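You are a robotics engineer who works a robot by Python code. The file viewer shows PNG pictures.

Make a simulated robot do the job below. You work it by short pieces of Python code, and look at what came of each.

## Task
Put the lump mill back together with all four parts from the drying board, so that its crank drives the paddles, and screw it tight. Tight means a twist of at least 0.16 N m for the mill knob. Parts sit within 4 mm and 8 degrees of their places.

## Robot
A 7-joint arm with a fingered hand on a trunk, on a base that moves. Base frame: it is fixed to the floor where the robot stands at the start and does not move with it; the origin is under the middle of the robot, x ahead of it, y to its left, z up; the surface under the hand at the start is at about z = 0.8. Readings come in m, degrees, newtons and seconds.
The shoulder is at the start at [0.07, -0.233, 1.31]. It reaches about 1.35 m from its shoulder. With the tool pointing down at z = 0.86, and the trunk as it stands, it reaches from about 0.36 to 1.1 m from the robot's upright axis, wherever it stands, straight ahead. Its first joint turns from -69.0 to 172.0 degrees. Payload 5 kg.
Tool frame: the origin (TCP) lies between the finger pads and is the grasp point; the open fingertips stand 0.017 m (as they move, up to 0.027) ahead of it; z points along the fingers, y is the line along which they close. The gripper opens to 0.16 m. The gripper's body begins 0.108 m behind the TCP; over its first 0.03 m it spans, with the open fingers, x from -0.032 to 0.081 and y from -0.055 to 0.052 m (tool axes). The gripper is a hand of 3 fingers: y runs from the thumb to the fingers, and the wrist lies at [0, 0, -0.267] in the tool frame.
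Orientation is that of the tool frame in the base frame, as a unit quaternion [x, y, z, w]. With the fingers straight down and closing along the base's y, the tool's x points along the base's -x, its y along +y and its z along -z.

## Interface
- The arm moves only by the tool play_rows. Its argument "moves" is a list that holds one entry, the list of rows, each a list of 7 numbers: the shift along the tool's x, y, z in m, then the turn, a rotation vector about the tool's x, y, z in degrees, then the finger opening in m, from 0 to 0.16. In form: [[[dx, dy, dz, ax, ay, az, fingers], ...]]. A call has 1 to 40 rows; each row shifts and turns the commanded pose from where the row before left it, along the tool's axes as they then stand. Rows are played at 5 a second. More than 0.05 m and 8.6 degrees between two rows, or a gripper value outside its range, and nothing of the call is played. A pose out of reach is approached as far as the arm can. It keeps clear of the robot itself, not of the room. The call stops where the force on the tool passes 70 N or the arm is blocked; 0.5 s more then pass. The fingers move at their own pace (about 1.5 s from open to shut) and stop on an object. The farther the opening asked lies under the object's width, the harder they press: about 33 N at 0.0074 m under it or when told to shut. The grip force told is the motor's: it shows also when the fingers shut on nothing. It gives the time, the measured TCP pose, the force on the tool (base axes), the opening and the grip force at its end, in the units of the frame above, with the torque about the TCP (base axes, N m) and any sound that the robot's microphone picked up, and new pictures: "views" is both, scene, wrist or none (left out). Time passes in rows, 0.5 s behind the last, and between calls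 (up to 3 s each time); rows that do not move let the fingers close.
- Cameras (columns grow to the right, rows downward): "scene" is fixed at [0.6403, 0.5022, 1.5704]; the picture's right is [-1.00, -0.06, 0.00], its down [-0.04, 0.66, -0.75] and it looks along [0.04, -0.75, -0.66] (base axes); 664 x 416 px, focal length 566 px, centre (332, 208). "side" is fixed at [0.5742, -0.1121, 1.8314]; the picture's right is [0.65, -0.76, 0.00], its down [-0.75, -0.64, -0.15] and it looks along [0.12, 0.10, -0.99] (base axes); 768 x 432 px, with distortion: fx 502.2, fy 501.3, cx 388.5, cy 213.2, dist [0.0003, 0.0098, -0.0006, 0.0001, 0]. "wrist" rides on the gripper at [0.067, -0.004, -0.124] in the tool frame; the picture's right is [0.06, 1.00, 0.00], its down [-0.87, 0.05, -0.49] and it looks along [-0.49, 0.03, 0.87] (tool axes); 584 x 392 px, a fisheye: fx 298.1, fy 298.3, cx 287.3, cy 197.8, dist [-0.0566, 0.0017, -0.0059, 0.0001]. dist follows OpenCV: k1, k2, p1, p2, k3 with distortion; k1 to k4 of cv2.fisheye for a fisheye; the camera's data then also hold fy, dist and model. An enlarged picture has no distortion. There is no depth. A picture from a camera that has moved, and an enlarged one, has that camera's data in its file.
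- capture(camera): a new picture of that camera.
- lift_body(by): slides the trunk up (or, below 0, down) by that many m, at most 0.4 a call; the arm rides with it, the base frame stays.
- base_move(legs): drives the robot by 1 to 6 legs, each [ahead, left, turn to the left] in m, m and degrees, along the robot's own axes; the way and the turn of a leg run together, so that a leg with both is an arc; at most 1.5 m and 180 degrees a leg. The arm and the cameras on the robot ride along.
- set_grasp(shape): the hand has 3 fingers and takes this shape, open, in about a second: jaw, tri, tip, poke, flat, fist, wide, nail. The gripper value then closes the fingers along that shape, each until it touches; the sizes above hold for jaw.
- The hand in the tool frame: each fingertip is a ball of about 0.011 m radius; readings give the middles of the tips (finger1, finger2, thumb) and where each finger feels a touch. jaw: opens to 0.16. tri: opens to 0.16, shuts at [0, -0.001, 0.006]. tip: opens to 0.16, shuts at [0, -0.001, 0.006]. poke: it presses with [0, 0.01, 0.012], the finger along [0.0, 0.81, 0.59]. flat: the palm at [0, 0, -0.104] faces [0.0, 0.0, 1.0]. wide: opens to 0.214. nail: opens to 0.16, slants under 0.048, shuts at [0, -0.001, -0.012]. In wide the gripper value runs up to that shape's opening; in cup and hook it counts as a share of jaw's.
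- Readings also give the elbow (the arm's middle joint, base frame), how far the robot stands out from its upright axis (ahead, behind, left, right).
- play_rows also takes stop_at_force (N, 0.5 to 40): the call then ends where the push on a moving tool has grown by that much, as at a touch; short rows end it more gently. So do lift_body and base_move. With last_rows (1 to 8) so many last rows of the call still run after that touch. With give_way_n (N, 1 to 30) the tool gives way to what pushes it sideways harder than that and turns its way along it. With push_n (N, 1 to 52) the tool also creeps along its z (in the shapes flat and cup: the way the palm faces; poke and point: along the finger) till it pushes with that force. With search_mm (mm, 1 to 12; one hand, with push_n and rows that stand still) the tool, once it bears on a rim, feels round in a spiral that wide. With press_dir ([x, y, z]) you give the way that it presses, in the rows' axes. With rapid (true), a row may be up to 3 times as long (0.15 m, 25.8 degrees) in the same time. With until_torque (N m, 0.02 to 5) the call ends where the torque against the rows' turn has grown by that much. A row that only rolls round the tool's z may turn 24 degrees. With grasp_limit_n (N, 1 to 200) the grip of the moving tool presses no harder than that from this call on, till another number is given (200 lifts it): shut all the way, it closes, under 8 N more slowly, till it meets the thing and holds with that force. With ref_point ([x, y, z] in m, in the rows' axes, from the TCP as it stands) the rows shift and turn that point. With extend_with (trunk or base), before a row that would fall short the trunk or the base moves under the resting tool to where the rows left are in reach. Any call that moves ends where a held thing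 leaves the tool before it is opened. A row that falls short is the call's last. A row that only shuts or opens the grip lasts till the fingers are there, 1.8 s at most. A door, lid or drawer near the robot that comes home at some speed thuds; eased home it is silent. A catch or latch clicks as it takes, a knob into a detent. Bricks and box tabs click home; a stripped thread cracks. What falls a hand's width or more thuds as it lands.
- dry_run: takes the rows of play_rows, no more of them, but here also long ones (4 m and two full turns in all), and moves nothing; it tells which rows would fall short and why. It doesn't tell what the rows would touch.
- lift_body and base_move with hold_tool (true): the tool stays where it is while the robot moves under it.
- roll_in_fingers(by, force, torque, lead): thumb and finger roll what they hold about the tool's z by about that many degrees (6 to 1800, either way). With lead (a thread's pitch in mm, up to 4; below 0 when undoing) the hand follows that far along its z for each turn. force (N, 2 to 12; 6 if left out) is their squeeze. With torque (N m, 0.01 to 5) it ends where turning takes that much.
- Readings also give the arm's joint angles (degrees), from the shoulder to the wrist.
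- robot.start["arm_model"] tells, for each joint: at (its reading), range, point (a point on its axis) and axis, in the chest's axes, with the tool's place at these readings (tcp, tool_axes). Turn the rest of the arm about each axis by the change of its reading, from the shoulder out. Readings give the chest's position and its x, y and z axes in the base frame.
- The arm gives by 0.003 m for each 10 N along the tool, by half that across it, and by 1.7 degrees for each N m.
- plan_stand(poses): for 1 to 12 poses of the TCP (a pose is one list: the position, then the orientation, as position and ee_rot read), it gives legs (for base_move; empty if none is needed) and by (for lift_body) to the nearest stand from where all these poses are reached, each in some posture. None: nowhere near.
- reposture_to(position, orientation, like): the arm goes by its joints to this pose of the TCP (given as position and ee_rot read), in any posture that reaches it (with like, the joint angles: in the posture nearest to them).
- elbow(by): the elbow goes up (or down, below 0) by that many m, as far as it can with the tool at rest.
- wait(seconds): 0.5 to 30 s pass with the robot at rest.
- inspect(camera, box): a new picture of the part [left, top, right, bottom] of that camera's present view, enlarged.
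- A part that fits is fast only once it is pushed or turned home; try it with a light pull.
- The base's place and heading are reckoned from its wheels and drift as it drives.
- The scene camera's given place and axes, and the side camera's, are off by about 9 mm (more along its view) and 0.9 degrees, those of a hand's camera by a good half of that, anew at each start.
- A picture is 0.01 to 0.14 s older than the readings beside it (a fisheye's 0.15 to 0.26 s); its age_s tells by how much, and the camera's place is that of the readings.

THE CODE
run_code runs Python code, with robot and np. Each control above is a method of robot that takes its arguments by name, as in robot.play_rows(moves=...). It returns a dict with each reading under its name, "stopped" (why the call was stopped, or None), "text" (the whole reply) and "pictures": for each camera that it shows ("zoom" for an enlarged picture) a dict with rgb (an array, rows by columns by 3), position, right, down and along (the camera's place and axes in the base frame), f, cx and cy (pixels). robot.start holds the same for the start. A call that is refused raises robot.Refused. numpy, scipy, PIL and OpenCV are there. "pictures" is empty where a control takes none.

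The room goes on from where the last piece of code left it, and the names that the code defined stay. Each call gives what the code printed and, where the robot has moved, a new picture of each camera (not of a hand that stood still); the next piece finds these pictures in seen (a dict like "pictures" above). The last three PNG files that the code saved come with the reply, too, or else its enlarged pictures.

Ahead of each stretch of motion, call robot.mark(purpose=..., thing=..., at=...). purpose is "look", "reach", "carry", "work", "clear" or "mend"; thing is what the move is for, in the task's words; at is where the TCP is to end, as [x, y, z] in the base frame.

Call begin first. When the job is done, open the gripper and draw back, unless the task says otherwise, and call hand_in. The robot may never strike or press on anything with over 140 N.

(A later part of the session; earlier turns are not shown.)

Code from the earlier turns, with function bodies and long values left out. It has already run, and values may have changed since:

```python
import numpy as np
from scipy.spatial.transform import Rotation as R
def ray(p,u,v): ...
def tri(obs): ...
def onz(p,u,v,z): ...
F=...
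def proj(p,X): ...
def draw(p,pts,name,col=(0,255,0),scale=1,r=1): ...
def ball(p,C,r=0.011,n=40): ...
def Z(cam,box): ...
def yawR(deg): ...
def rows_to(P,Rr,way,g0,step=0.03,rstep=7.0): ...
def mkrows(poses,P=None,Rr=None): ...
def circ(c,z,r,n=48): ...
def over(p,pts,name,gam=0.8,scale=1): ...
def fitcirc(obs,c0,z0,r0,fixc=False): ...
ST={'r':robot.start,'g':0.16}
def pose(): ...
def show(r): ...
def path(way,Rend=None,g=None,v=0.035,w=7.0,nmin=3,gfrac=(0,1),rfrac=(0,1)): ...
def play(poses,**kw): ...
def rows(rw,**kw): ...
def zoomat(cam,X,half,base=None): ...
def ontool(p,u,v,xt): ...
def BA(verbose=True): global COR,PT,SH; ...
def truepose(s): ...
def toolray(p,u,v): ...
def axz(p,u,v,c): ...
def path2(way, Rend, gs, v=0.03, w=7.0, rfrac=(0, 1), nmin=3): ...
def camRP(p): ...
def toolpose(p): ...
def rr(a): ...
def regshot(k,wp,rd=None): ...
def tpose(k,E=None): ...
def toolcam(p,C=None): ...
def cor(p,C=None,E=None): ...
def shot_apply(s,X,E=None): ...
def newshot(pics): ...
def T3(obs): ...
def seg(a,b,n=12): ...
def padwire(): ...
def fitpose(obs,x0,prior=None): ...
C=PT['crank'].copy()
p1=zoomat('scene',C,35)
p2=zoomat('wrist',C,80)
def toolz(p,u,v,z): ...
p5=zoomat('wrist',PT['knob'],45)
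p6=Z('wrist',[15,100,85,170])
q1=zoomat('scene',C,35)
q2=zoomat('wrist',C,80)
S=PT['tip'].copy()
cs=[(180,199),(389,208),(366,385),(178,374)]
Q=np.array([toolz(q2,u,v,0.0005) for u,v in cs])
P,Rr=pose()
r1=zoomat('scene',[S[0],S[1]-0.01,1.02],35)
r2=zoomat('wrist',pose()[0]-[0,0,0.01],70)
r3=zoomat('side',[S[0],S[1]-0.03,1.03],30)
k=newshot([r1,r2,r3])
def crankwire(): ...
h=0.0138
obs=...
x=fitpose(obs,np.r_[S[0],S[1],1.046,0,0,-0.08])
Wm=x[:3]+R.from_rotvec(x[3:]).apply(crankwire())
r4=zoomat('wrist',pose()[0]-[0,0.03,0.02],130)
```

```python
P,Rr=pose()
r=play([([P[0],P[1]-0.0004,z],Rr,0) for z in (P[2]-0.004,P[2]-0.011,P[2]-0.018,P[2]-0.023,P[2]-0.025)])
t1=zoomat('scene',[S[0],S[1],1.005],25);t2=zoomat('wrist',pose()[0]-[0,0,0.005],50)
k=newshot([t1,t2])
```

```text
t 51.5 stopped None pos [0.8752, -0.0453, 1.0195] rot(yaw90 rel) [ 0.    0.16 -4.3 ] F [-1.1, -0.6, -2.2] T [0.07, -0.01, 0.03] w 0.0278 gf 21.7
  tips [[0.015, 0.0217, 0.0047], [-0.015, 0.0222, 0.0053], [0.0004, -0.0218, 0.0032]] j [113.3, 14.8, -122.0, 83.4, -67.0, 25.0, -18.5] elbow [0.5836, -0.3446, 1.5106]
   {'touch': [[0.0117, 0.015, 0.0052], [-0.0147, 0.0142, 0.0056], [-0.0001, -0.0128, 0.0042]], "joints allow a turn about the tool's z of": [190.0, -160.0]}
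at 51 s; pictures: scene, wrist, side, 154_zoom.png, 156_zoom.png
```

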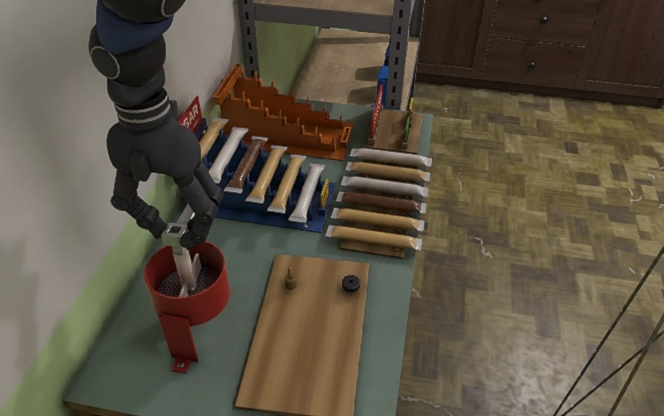

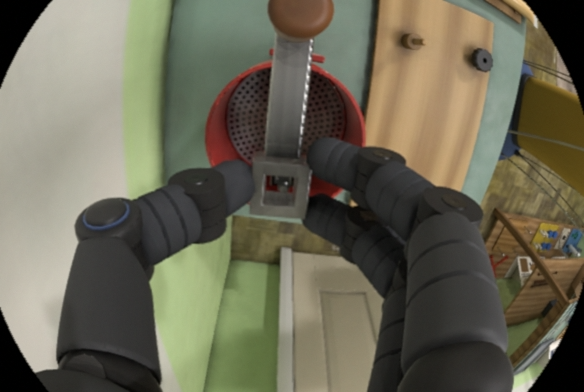

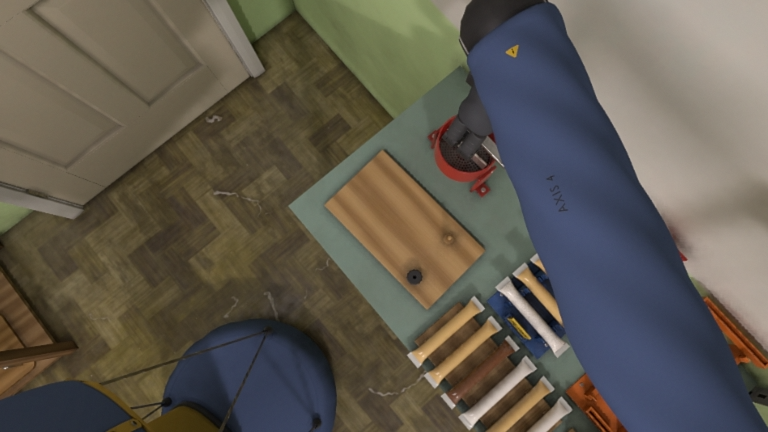

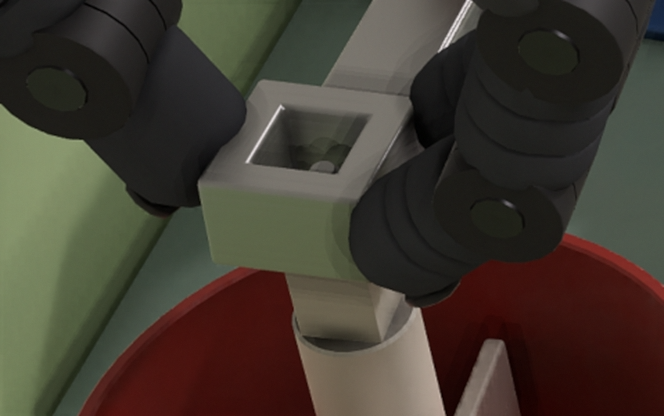

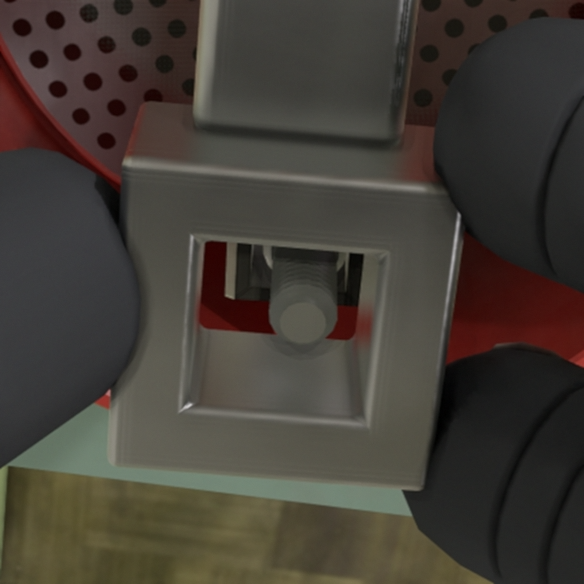

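```python
def diag(c):
    a,b,c_,d=[np.r_[x,1.] for x in c];X=np.cross(np.cross(a,c_),np.cross(b,d));return X[:2]/X[2]
hs=diag([(283,105),(372,114),(338,174),(247,164)]);hw=diag([(191,235),(389,250),(370,428),(179,412)])
Hh,e=T3([(t1,*hs),(t2,*hw)]);Tt,e2_=T3([(t1,322,167),(t2,303,321)]);print(Hh,e,Tt,e2_,'tip-hole',Tt-Hh)
Q=np.array([onz(cor(t2),u,v,Hh[2]) for u,v in [(191,235),(389,250),(370,428),(179,412)]]);print(np.linalg.norm(Q-np.roll(Q,1,0),axis=1),np.degrees(np.arctan2((Q[0]+Q[3]-Q[1]-Q[2])[1],(Q[0]+Q[3]-Q[1]-Q[2])[0])))
print('paddle edge',np.degrees(np.arctan2(*(onz(cor(t1),302,333,0.98)-onz(cor(t1),380,343,0.98))[[1,0]])))
```

```text
[ 0.876  -0.0455  1.0202] [0.2 0.2] [ 0.8744 -0.0439  1.0153] [0.3 0.3] tip-hole [-0.0016  0.0015 -0.0049]
[0.0168 0.0161 0.017  0.0165] -5.7856533583621195
paddle edge -6.78912752897922
at 51 s; pictures: none, as the robot has not moved
```

```python
P,Rr=pose();tx,ty=P[0]-0.0015,P[1]+0.0015
r=play([([tx,ty,P[2]],Rr,0)]+[([tx,ty,P[2]-d],Rr,0) for d in (0.002,0.004,0.007,0.010,0.013,0.016,0.018,0.020,0.022,0.024)],stop_at_force=5)
t1=zoomat('scene',[S[0],S[1],0.995],25);t2=zoomat('wrist',pose()[0]-[0,0,0.0],50)
k=newshot([t1,t2])
```

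```text
t 54.4 stopped stopped in row 11: the force on the tool changed by as much as was asked; the commanded pose now lies on the row's line, as far along as the tool got pos [0.8735, -0.0424, 0.9997] rot(yaw90 rel) [ 0.    0.16 -4.3 ] F [-0.2, -0.7, 0.0] T [0.04, 0.01, -0.01] w 0.0277 gf 22.7
  tips [[0.015, 0.0217, 0.0047], [-0.015, 0.0222, 0.0053], [0.0004, -0.0218, 0.0032]] j [111.9, 14.8, -122.0, 83.5, -66.4, 23.7, -18.2] elbow [0.5895, -0.3442, 1.497]
   {'touch': [[0.0127, 0.0149, 0.0052], [-0.0148, 0.0142, 0.0048], [0.0, -0.0132, 0.0047]], "joints allow a turn about the tool's z of": [190.0, -160.0], 'stopped in row 11': "the force on the tool changed by as much as was asked; the commanded pose now lies on the row's line, as far along as the tool got"}
at 54 s; pictures: scene, wrist, side, 160_zoom.png, 162_zoom.png
```

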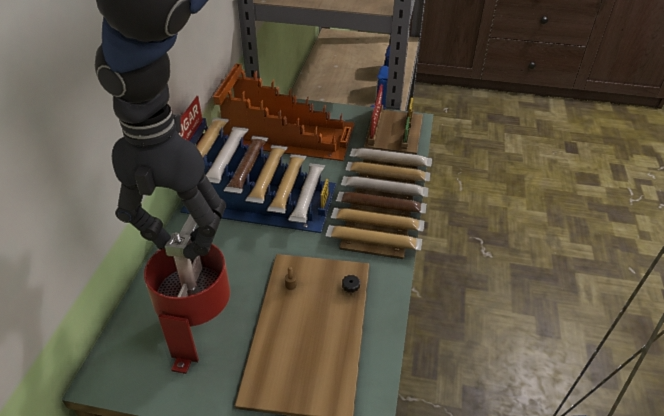

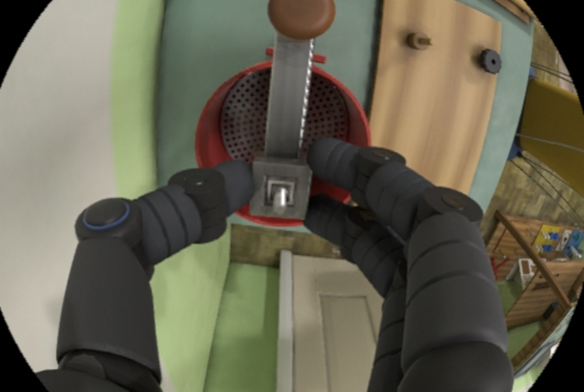

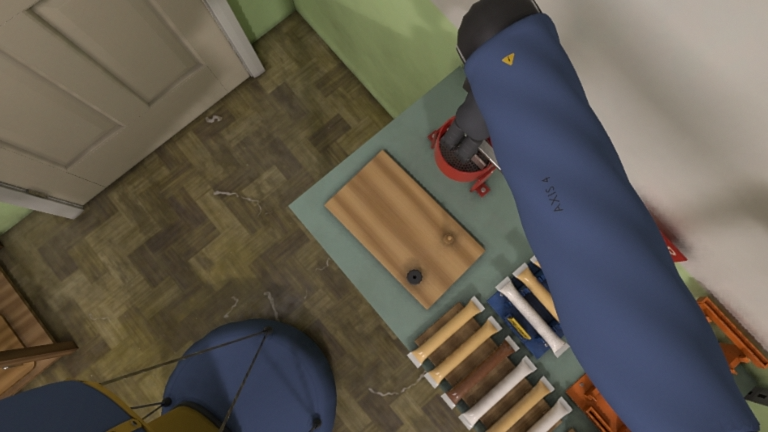

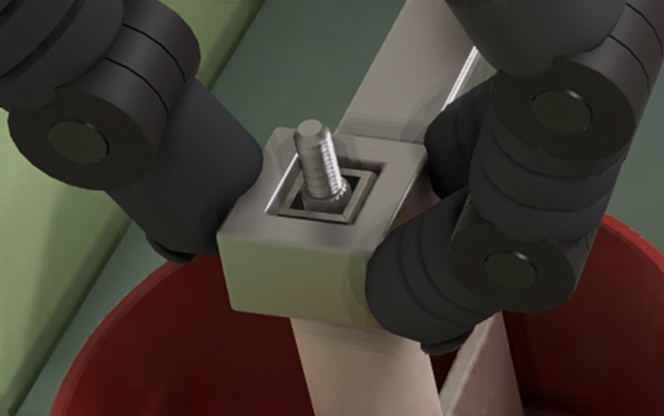

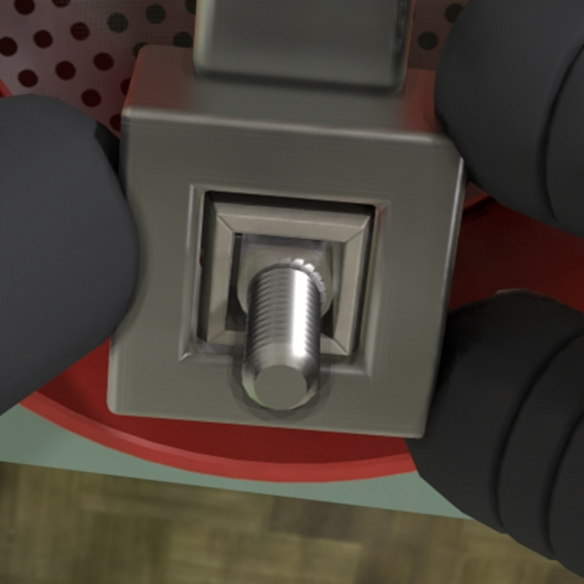

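```python
P,Rr=pose()
robot.mark(purpose='clear',thing='crank',at=[float(P[0]),float(P[1]),1.04])
r=play([(P,Rr,0.038),(P+[0,0,0.001],Rr,0.046),(P+[0,0,0.01],Rr,0.05),(P+[0,0,0.026],Rr,0.05),(P+[-0.001,0,0.04],Rr,0.05)])
K=PT['knob'].copy();print(K)
robot.mark(purpose='reach',thing='mill knob',at=[float(K[0]),float(K[1]),0.829])
r=play(path2([[0.855,-0.047,1.052],[0.76,-0.078,1.035],[0.66,-0.116,0.96],[K[0]+0.002,K[1],0.905]],Rr,[0.05,0.05,0.07,0.11,0.15],v=0.035))
r=robot.set_grasp(shape='tip');ST['r']=r;ST['g']=0.16;print(r['text'])
u1=zoomat('scene',[S[0],S[1]-0.02,1.0],30);u2=zoomat('wrist',K,45);u3=zoomat('scene',K+[0,0,0.06],70)
k=newshot([u2,u3])
```

```text
t 56.5 stopped None pos [0.8694, -0.0415, 1.0402] rot(yaw90 rel) [-0.08  0.24 -4.13] F [-0.1, -0.3, 0.0] T [-0.01, 0.04, 0.02] w 0.0496 gf 0.1
  tips [[0.0153, 0.0363, 0.0057], [-0.0155, 0.0345, 0.0079], [0.0, -0.0363, 0.0055]] j [114.2, 15.0, -120.9, 83.6, -68.5, 25.6, -18.7] elbow [0.5806, -0.3465, 1.5201]
   {"joints allow a turn about the tool's z of": [190.0, -160.0]}
[ 0.6297 -0.1271  0.8293]
t 59.4 stopped None pos [0.6344, -0.1298, 0.904] rot(yaw90 rel) [-0.24  0.24 -4.3 ] F [-0.4, -0.6, 0.3] T [-0.01, -0.01, -0.03] w 0.1425 gf 0.0
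  tips [[0.0154, 0.085, 0.0054], [-0.0141, 0.0854, 0.0058], [0.001, -0.0853, 0.0055]] j [109.6, 31.1, -122.6, 120.6, -63.0, 3.4, -0.3] elbow [0.5476, -0.4966, 1.4632]
   {"joints allow a turn about the tool's z of": [170.0, -170.0]}
clock: 60.4
position: [0.6341, -0.1293, 0.9039]
ee_rot: [-0.68, 0.733, 0.0, -0.003]
force: [-0.7, -0.3, 0.8]
wrist_torque: [0.0, -0.04, -0.01]
grip_width: 0.1593
grip_force: 0.1
shape: tip
fingertips: [[0.0148, 0.0903, 0.0054], [-0.0155, 0.0915, 0.0054], [-0.0002, -0.0927, 0.0049]]
joint angles: [109.5, 31.1, -122.6, 120.6, -63.0, 3.5, -0.3]
elbow: [0.5476, -0.4966, 1.4632]
trunk travel left (down, up): [-0.702, 0.238]
robot x, y, heading: [-0.0035, -0.0034, -0.1]
stands out: [0.741, 0.28, 0.28, 0.596]
chest position: [0.005, -0.0038, 1.3117]
chest axes: [[1.0, 0.0, -0.0045], [0.0, 1.0, 0.0034], [0.0045, -0.0034, 1.0]]
at 60 s; pictures: scene, wrist, side, 168_zoom.png, 170_zoom.png, 172_zoom.png
```

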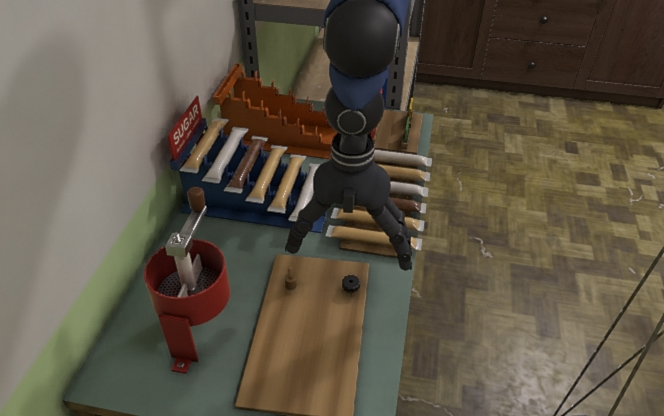

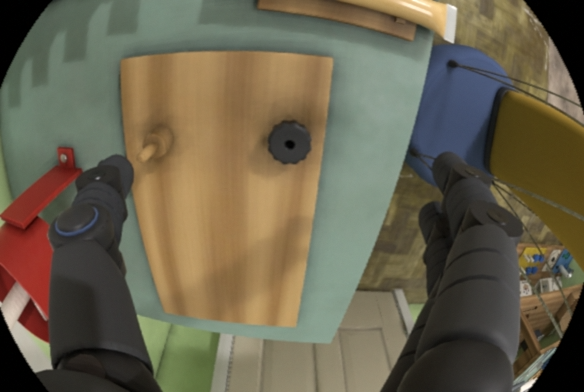

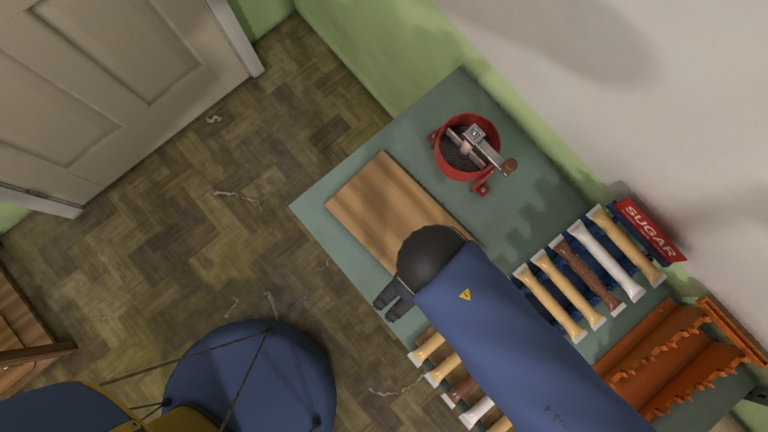

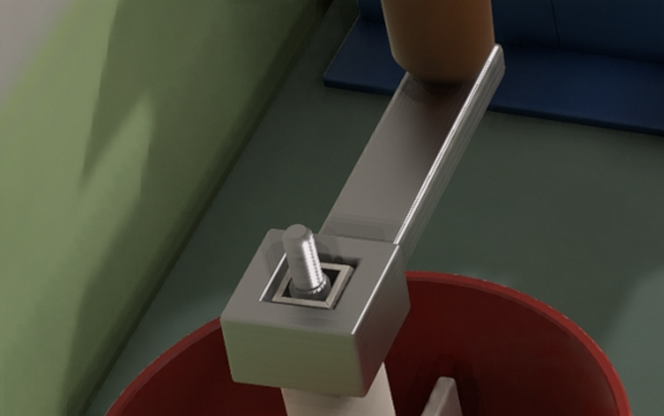

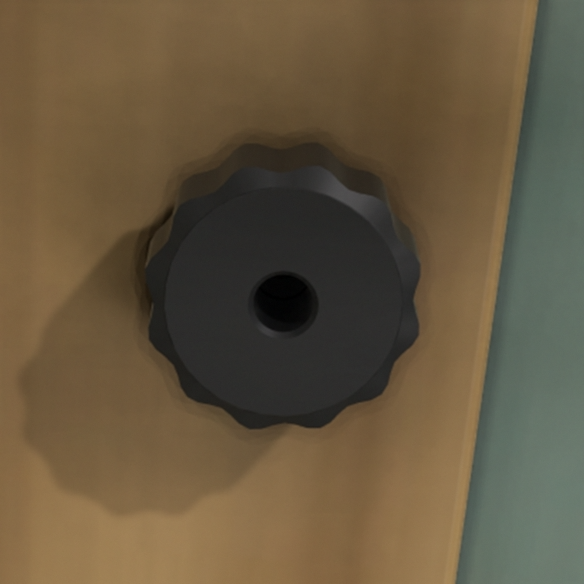

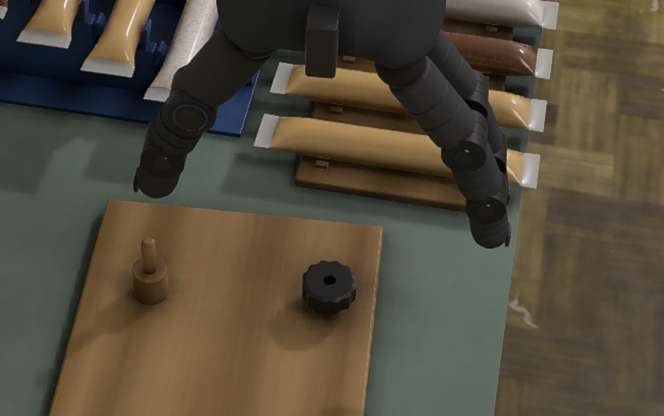

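```python
F['knob'].append((u2,284,303));BA(False);K=PT['knob'].copy();Pt,Rt=tpose(k);print(K,Pt,Rt.inv().apply(K-Pt))
print('knob head',fitcirc([(u2,146,275),(u2,420,272),(u2,255,428),(u2,320,427),(u2,255,168),(u2,320,168)],K,0.827,0.015,True))
P,Rr=pose()
dG=np.array([K[0]+0.001,K[1]+0.0005,0.837])-Pt
r=play(path2([P+dG*[0.5,0.5,0.3],P+dG*[0.9,0.9,0.65],P+dG],Rr,[0.16,0.10,0.06,0.05],v=0.012))
v1=zoomat('scene',K,35);v2=zoomat('wrist',K,80)
k=newshot([v1,v2])
```

```text
[ 0.6297 -0.1272  0.8293] [ 0.6345 -0.1292  0.9041] [-0.0019  0.0047  0.0748]
knob head (array([0.8292, 0.0158]), array([ 0.1, -0.1, -0.1,  0. , -0.1,  0.1]))
t 62.4 stopped None pos [0.63, -0.1271, 0.8355] rot(yaw90 rel) [-0.24  0.24 -4.3 ] F [-0.2, -0.3, 1.6] T [0.01, 0.03, -0.02] w 0.0521 gf 0.6
  tips [[0.0155, 0.0358, 0.0076], [-0.0153, 0.0365, 0.0057], [-0.0005, -0.0398, 0.0049]] j [104.1, 29.8, -124.8, 118.4, -60.2, -1.8, -1.5] elbow [0.5623, -0.4827, 1.4151]
   {"joints allow a turn about the tool's z of": [170.0, -170.0]}
at 62 s; pictures: scene, wrist, side, 176_zoom.png, 178_zoom.png
```

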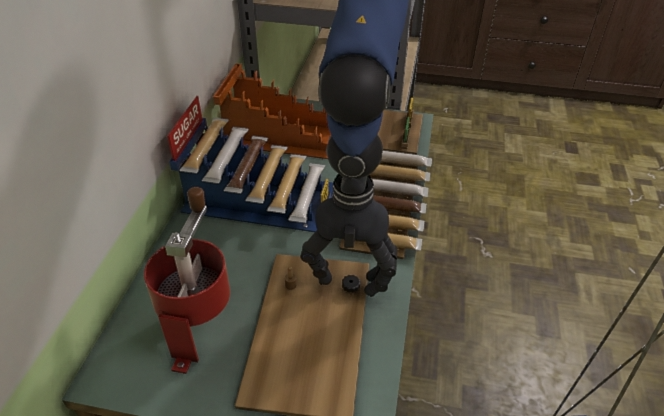

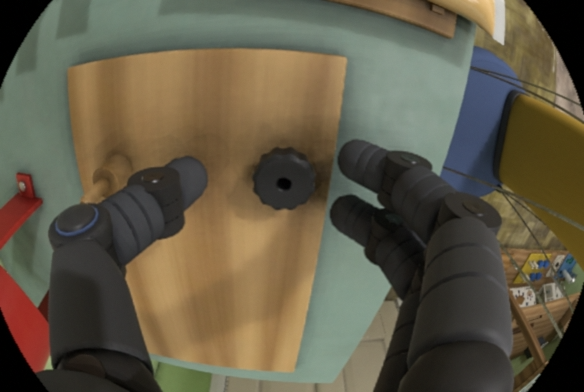

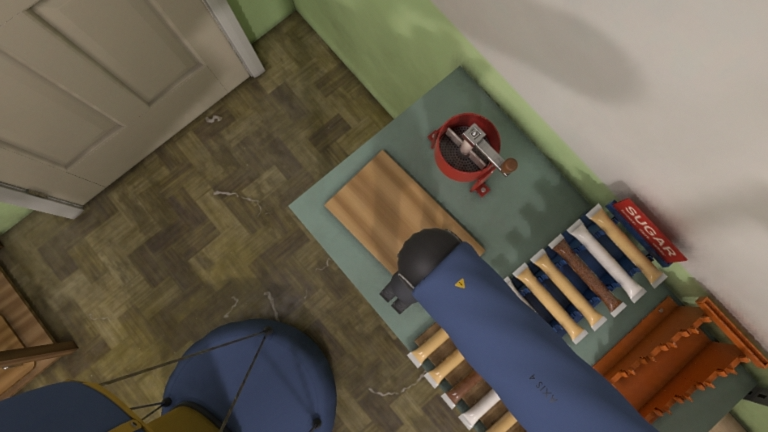

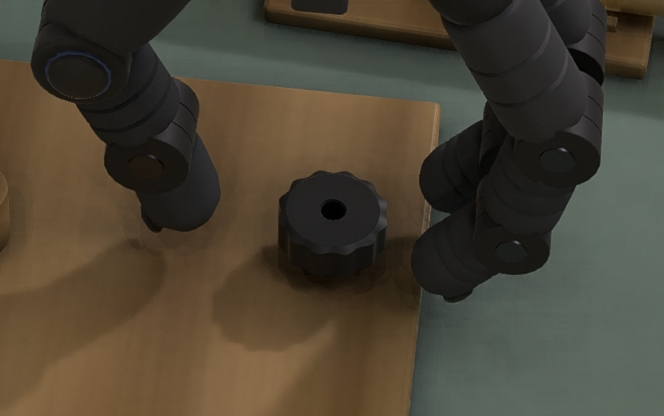

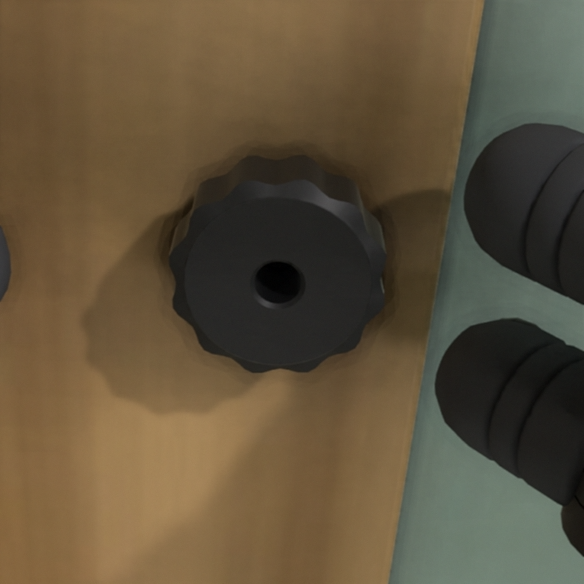

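```python
F['knob']+=[(v2,279,284),(v1,333,209)];BA(False);K=PT['knob'].copy();Pt,Rt=tpose(k);print(K,Pt,Rt.inv().apply(K-Pt))
v3=zoomat('scene',K-[0,0,0.008],16)
over(v3,[circ(K,K[2],0.0137,40),circ(K,K[2]-0.0015,0.0156,40),circ(K,K[2]-0.013,0.0156,40),circ(K,0.8083,0.009,40)],'v3.png',0.5)
tp=np.array(ST['r']['fingertips'])
over(v1,[ball(cor(v1),shot_apply(k,t)) for t in tp],'v1.png',0.6)
```

```text
[ 0.6298 -0.1274  0.8292] [ 0.6313 -0.127   0.8366] [0.0005 0.0015 0.0075]
at 62 s; pictures: v3.png, v1.png
```

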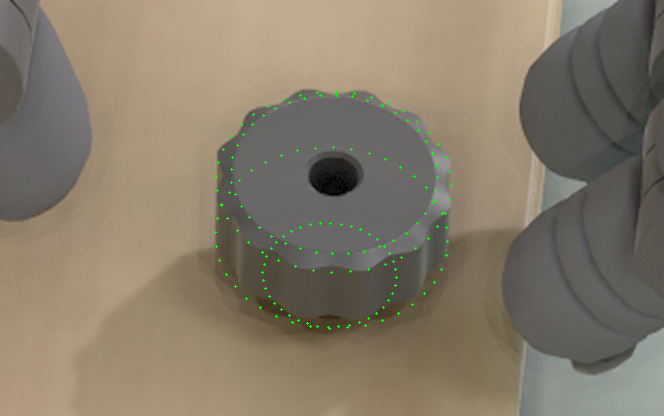

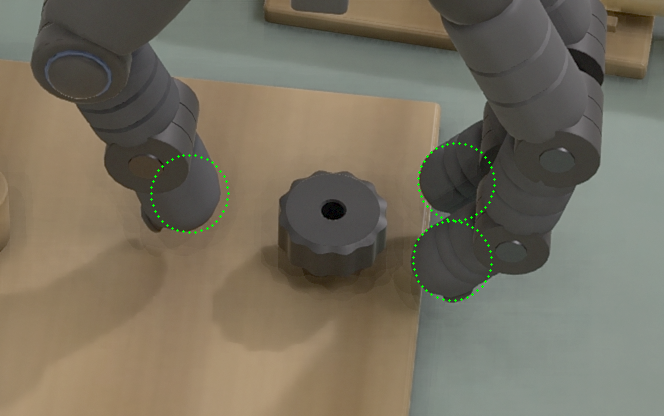

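```python
r=rows([[-0.0005,0.0002,0.004,0,0,0,0.044],[-0.0004,0.0001,0.004,0,0,0,0.038],[0,0,0,0,0,0,0.0],[0,0,0,0,0,0,0.0],[0,0,0,0,0,0,0.0]],grasp_limit_n=12)
x1=zoomat('scene',K,30);x2=zoomat('wrist',K,70)
k=newshot([x1,x2])
```

```text
t 64.6 stopped None pos [0.6304, -0.1256, 0.8287] rot(yaw90 rel) [-0.24  0.08 -4.3 ] F [0.9, 0.0, 1.2] T [-0.02, -0.07, 0.03] w 0.0227 gf 12.0
  tips [[0.0153, 0.0195, 0.0052], [-0.0154, 0.0216, 0.0051], [0.0004, -0.0237, 0.0045]] j [103.4, 29.6, -124.9, 118.2, -60.0, -2.5, -1.5] elbow [0.5656, -0.4837, 1.4086]
   {'mean force': [0.89, -0.19, 2.01], 'touch': [[0.0108, 0.0132, 0.0064], [-0.0093, 0.0147, 0.0061], [-0.002, -0.0149, 0.0071]], "joints allow a turn about the tool's z of": [170.0, -170.0]}
at 65 s; pictures: scene, wrist, side, 184_zoom.png, 186_zoom.png
```

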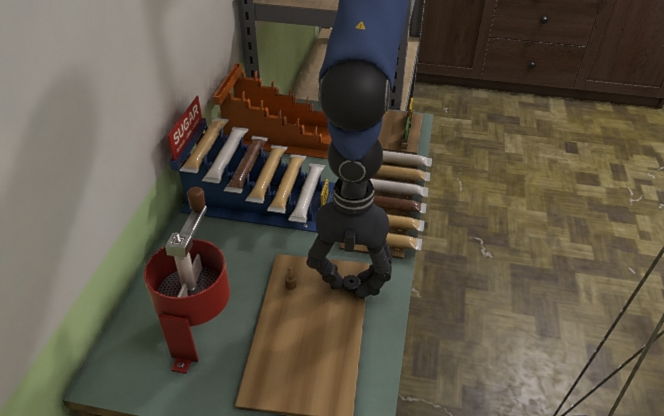

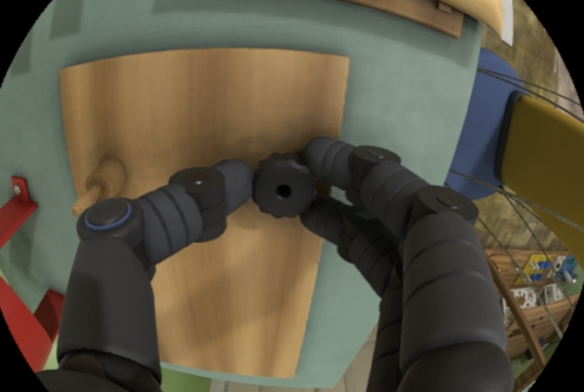

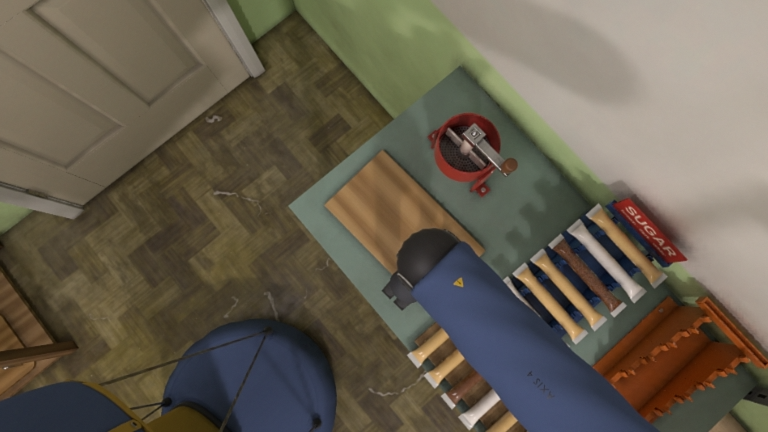

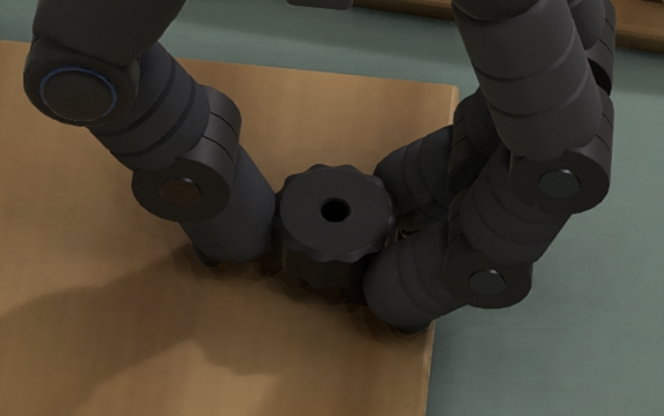

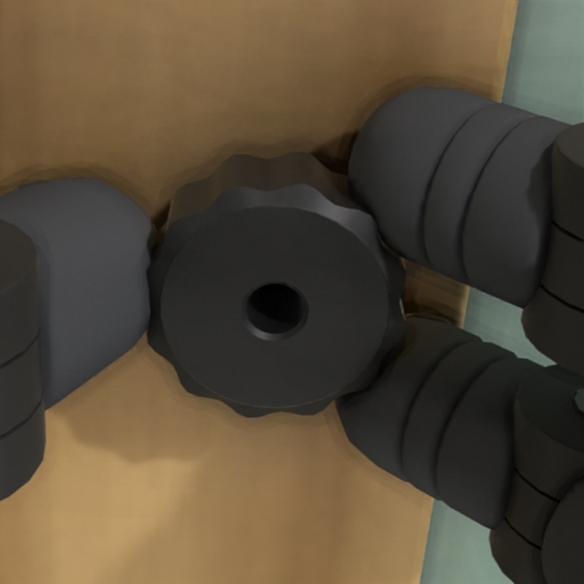

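```python
X,e=T3([(x1,335,209),(x2,277,310)]);Pt,Rt=tpose(k);kt=Rt.inv().apply(X-Pt);print(kt,e,toolz(x2,277,310,-0.0005))
robot.mark(purpose='carry',thing='mill knob',at=[float(S[0]),float(S[1]),1.03])
P,Rr=pose()
r=play(path2([P+[0.002,0.001,0.05],[0.68,-0.10,0.975],[0.78,-0.06,1.052],[S[0]+0.001,S[1],1.043]],yawR(85.7),[0]*5,v=0.03))
y1=zoomat('scene',[S[0],S[1],1.02],25);y2=zoomat('wrist',pose()[0]-[0,0,0.015],75);y3=zoomat('side',[S[0],S[1],1.02],20)
k=newshot([y1,y2,y3])
```

```text
[ 0.0011  0.0019 -0.0009] [0.4 0.4] [ 0.0009  0.0015 -0.0005]
t 68.6 stopped None pos [0.8755, -0.0449, 1.0425] rot(yaw90 rel) [ 0.08 -0.08 -4.13] F [-0.9, 0.1, -0.1] T [-0.01, 0.0, 0.05] w 0.0225 gf 11.7
  tips [[0.0153, 0.0195, 0.0052], [-0.0154, 0.0216, 0.0051], [0.0002, -0.0221, 0.0042]] j [114.4, 15.1, -121.1, 83.1, -68.5, 25.9, -19.3] elbow [0.5779, -0.3496, 1.5222]
   {'touch': [[0.0112, 0.0124, 0.0059], [-0.0093, 0.0152, 0.0063], [-0.0022, -0.0143, 0.0046]], "joints allow a turn about the tool's z of": [190.0, -160.0]}
at 69 s; pictures: scene, wrist, side, 190_zoom.png, 192_zoom.png, 194_zoom.png
```

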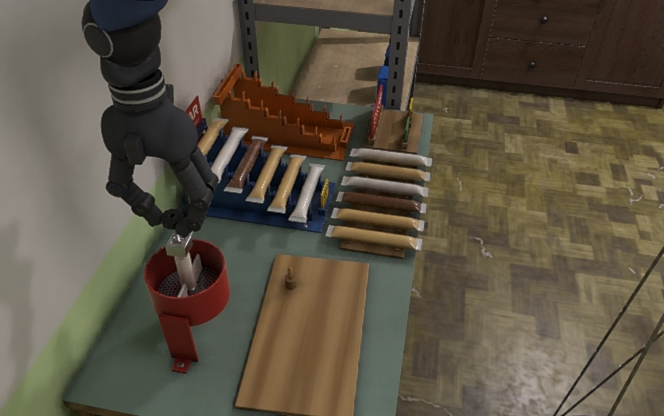

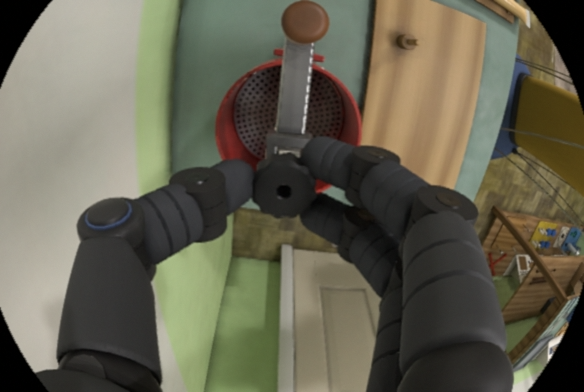

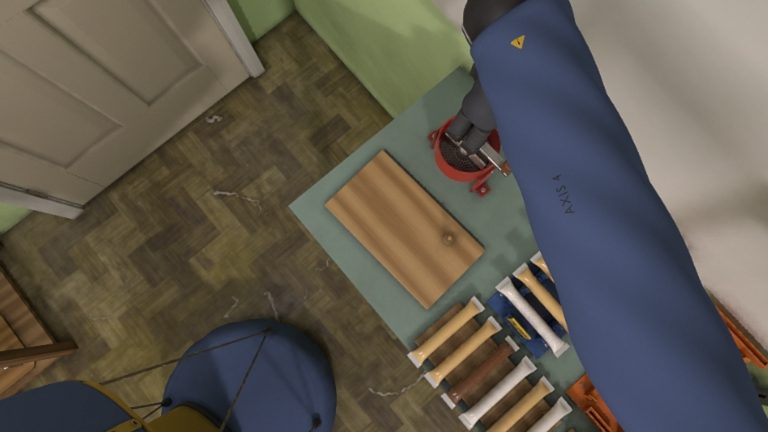

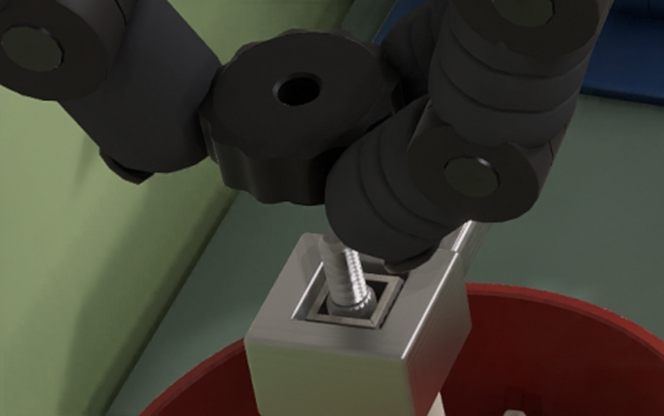

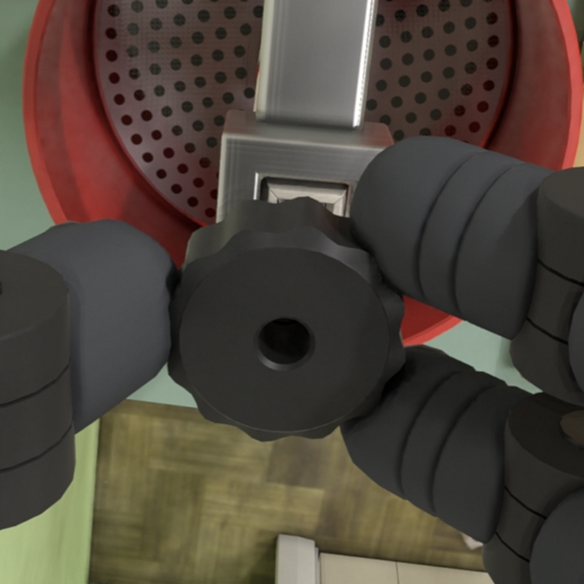

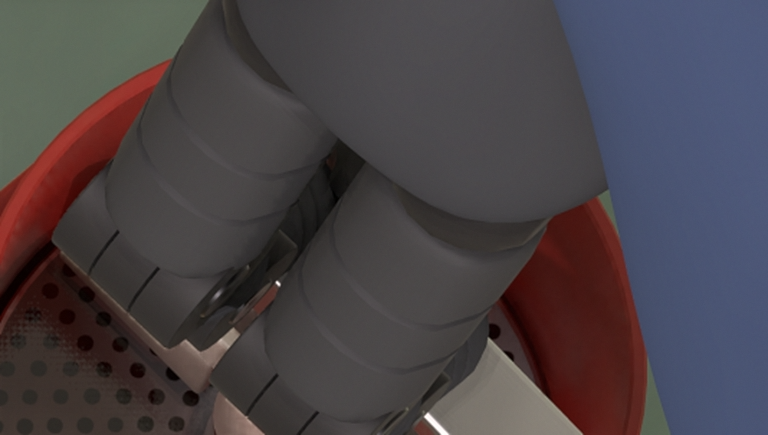

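```python
# crank corners from fixed cameras (u1: scene before), to fix the hand's pose
u4=Z('side',[455,115,520,180])
zc=0.9995
cA=onz(cor(u1),271,229,zc);cB=onz(cor(u1),403,244,zc);cC=onz(cor(u1),355,337,zc);cD=onz(cor(u1),221,318,zc)
print(cA,cB,cC,cD,(cA+cB+cC+cD)/4, 'shoulder',onz(cor(u1),311,286,0.9988),'tip',onz(cor(u1),297,232,1.0132))
Kt,e=T3([(y1,298,89),(y2,286,344)]);print('knob top',Kt,e)
print('corner A',T3([(y1,302,233),(y2,221,134)]),'hole corner',T3([(y1,403,277),(y2,356,177)]),onz(cor(y1),403,277,zc))
print('shoulder now',onz(cor(y1),351,298,0.9988))
over(y2,[np.array([cA,cB]),circ(S,0.9437,0.0581,100),circ(Kt,Kt[2],0.0137,40)],'y2.png')
over(y1,[np.array([cA,cB,cC,cD]),circ(S,0.9988,0.004,16),circ(Kt,Kt[2],0.0137,40),circ(Kt,Kt[2]-0.0115,0.0156,40)],'y1.png',0.5)
```

```text
[ 0.8865 -0.0593  0.9995] [ 0.8586 -0.0564  0.9995] [ 0.8623 -0.0301  0.9995] [ 0.8902 -0.0339  0.9995] [ 0.8744 -0.0449  0.9995] shoulder [ 0.8747 -0.0443  0.9988] tip [ 0.8752 -0.0452  1.0132]
knob top [ 0.8754 -0.0467  1.0455] [0.5 0.5]
corner A (array([ 0.8864, -0.0596,  0.9993]), array([0.6, 0.6])) hole corner (array([ 0.866 , -0.0514,  0.9982]), array([1.9, 1.9])) [ 0.8673 -0.0497  0.9995]
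shoulder now [ 0.8752 -0.0451  0.9988]
at 69 s; pictures: y2.png, y1.png
```

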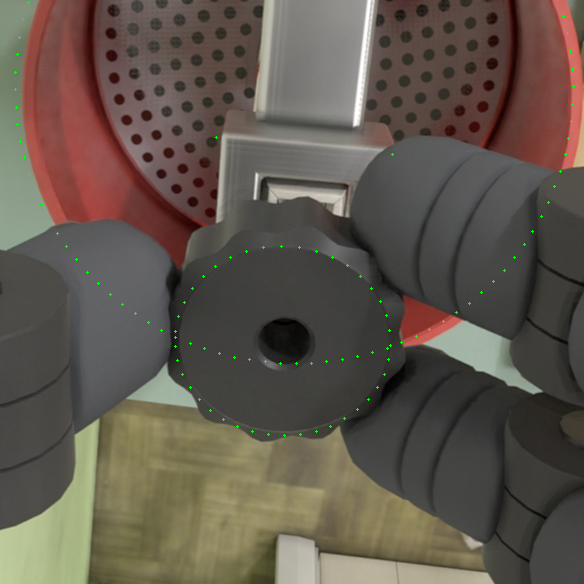

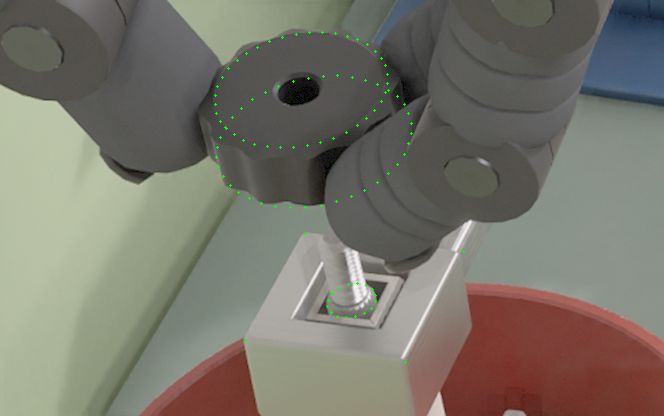

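```python
P,Rr=pose();tx,ty=P[0]-0.001,P[1]+0.0017
r=play([([tx,ty,P[2]-d],Rr,0) for d in (0.003,0.006,0.008,0.010,0.0115,0.013,0.0145,0.016,0.0175,0.019,0.0205)],stop_at_force=3)
y1=zoomat('scene',[S[0],S[1],1.02],25);y2=zoomat('wrist',pose()[0]-[0,0,0.015],75)
k=newshot([y1,y2]);print(r['text'])
```

```text
t 71.5 stopped stopped in row 11: the force on the tool changed by as much as was asked; the commanded pose now lies on the row's line, as far along as the tool got pos [0.8746, -0.0433, 1.0235] rot(yaw90 rel) [ 0.16 -0.16 -4.13] F [-0.5, 4.4, -0.5] T [0.01, 0.01, -0.02] w 0.0224 gf 12.0
  tips [[0.0153, 0.0195, 0.0052], [-0.0155, 0.0218, 0.0061], [0.0002, -0.0227, 0.0034]] j [113.1, 15.1, -121.0, 83.3, -67.8, 24.6, -18.8] elbow [0.5857, -0.3471, 1.5098]
   {'touch': [[0.0113, 0.0137, 0.0058], [-0.0099, 0.0151, 0.0059], [-0.0012, -0.0125, 0.004]], "joints allow a turn about the tool's z of": [190.0, -160.0], 'stopped in row 11': "the force on the tool changed by as much as was asked; the commanded pose now lies on the row's line, as far along as the tool got"}
clock: 71.5
position: [0.8746, -0.0433, 1.0235]
ee_rot: [-0.681, 0.732, 0.0, 0.002]
force: [-0.5, 4.4, -0.5]
wrist_torque: [0.01, 0.01, -0.02]
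grip_width: 0.0224
grip_force: 12.0
shape: tip
fingertips: [[0.0153, 0.0195, 0.0052], [-0.0155, 0.0218, 0.0061], [0.0002, -0.0227, 0.0034]]
touch: [[0.0113, 0.0137, 0.0058], [-0.0099, 0.0151, 0.0059], [-0.0012, -0.0125, 0.004]]
joint angles: [113.1, 15.1, -121.0, 83.3, -67.8, 24.6, -18.8]
elbow: [0.5857, -0.3471, 1.5098]
joints allow a turn about the tool's z of: [190.0, -160.0]
trunk travel left (down, up): [-0.701, 0.239]
robot x, y, heading: [-0.0035, -0.0034, -0.1]
stands out: [0.952, 0.28, 0.28, 0.448]
chest position: [0.0074, -0.0031, 1.3108]
chest axes: [[1.0, 0.0001, -0.0054], [-0.0001, 1.0, 0.002], [0.0054, -0.002, 1.0]]
stopped in row 11: the force on the tool changed by as much as was asked; the commanded pose now lies on the row's line, as far along as the tool got
at 72 s; pictures: scene, wrist, side, 199_zoom.png, 201_zoom.png
```

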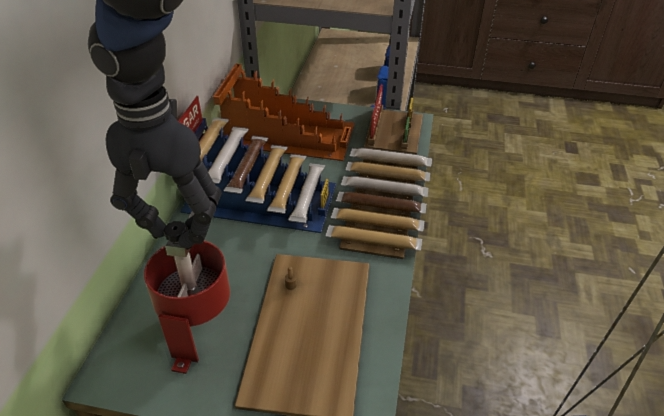

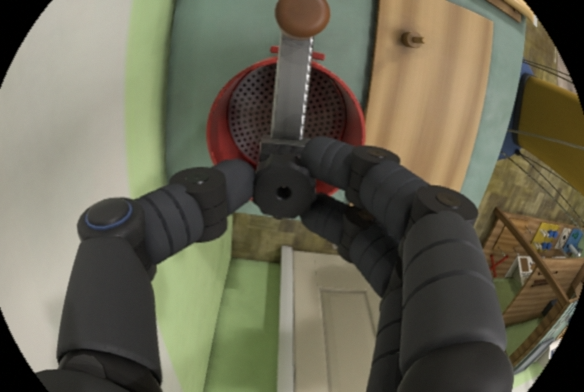

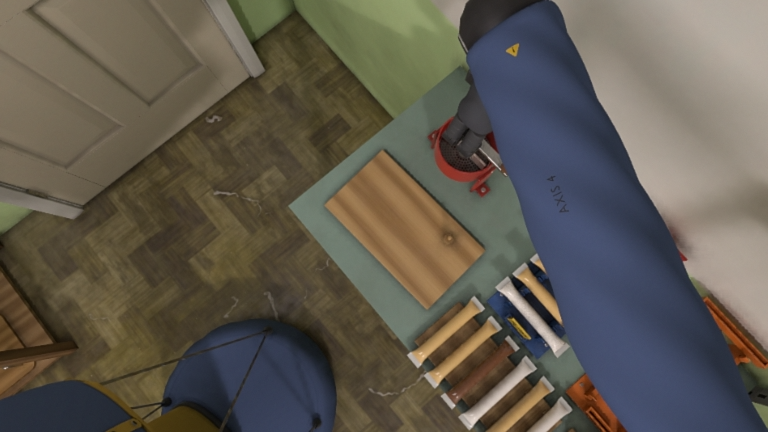

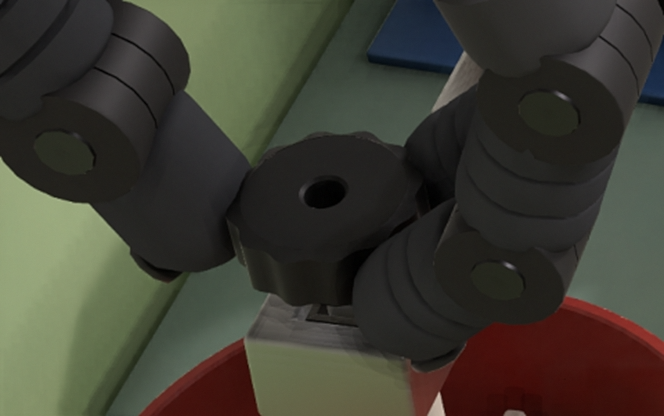

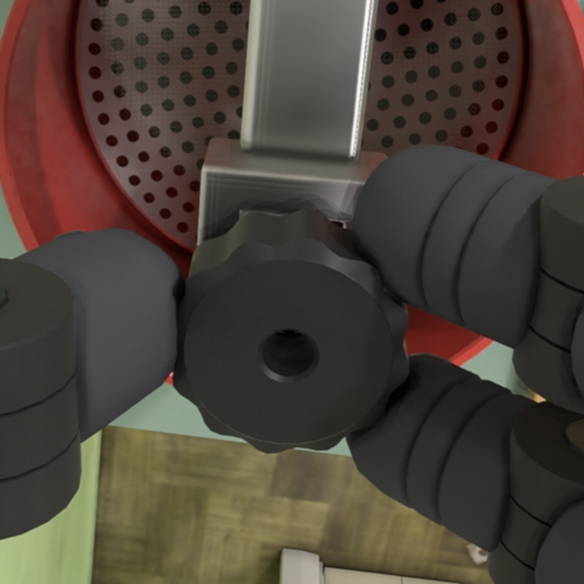

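```python
Kt,e=T3([(y1,324,191),(y2,289,356)]);print('knob top',Kt,e,'corner',T3([(y1,302,233),(y2,201,165)]))
print(axz(y1,324,191,S))
print('corner by wrist',onz(cor(y2),201,165,0.9995),cA)
y4=zoomat('wrist',pose()[0],25);y4['shot']=k
over(y4,[circ(Kt,Kt[2],0.0137,40)],'y4.png',0.4)
over(y1,[circ(Kt,Kt[2],0.0137,40),circ(Kt,Kt[2]-0.0115,0.0156,40)],'y1.png',0.45,2)
```

```text
knob top [ 0.8743 -0.0437  1.0254] [0.3 0.3] corner (array([ 0.8871, -0.0602,  0.9987]), array([0.3, 0.3]))
(np.float64(1.0245684066731058), np.float64(2.2863249695493297e-05))
corner by wrist [ 0.8867 -0.0605  0.9995] [ 0.8865 -0.0593  0.9995]
at 72 s; pictures: y4.png, y1.png
```

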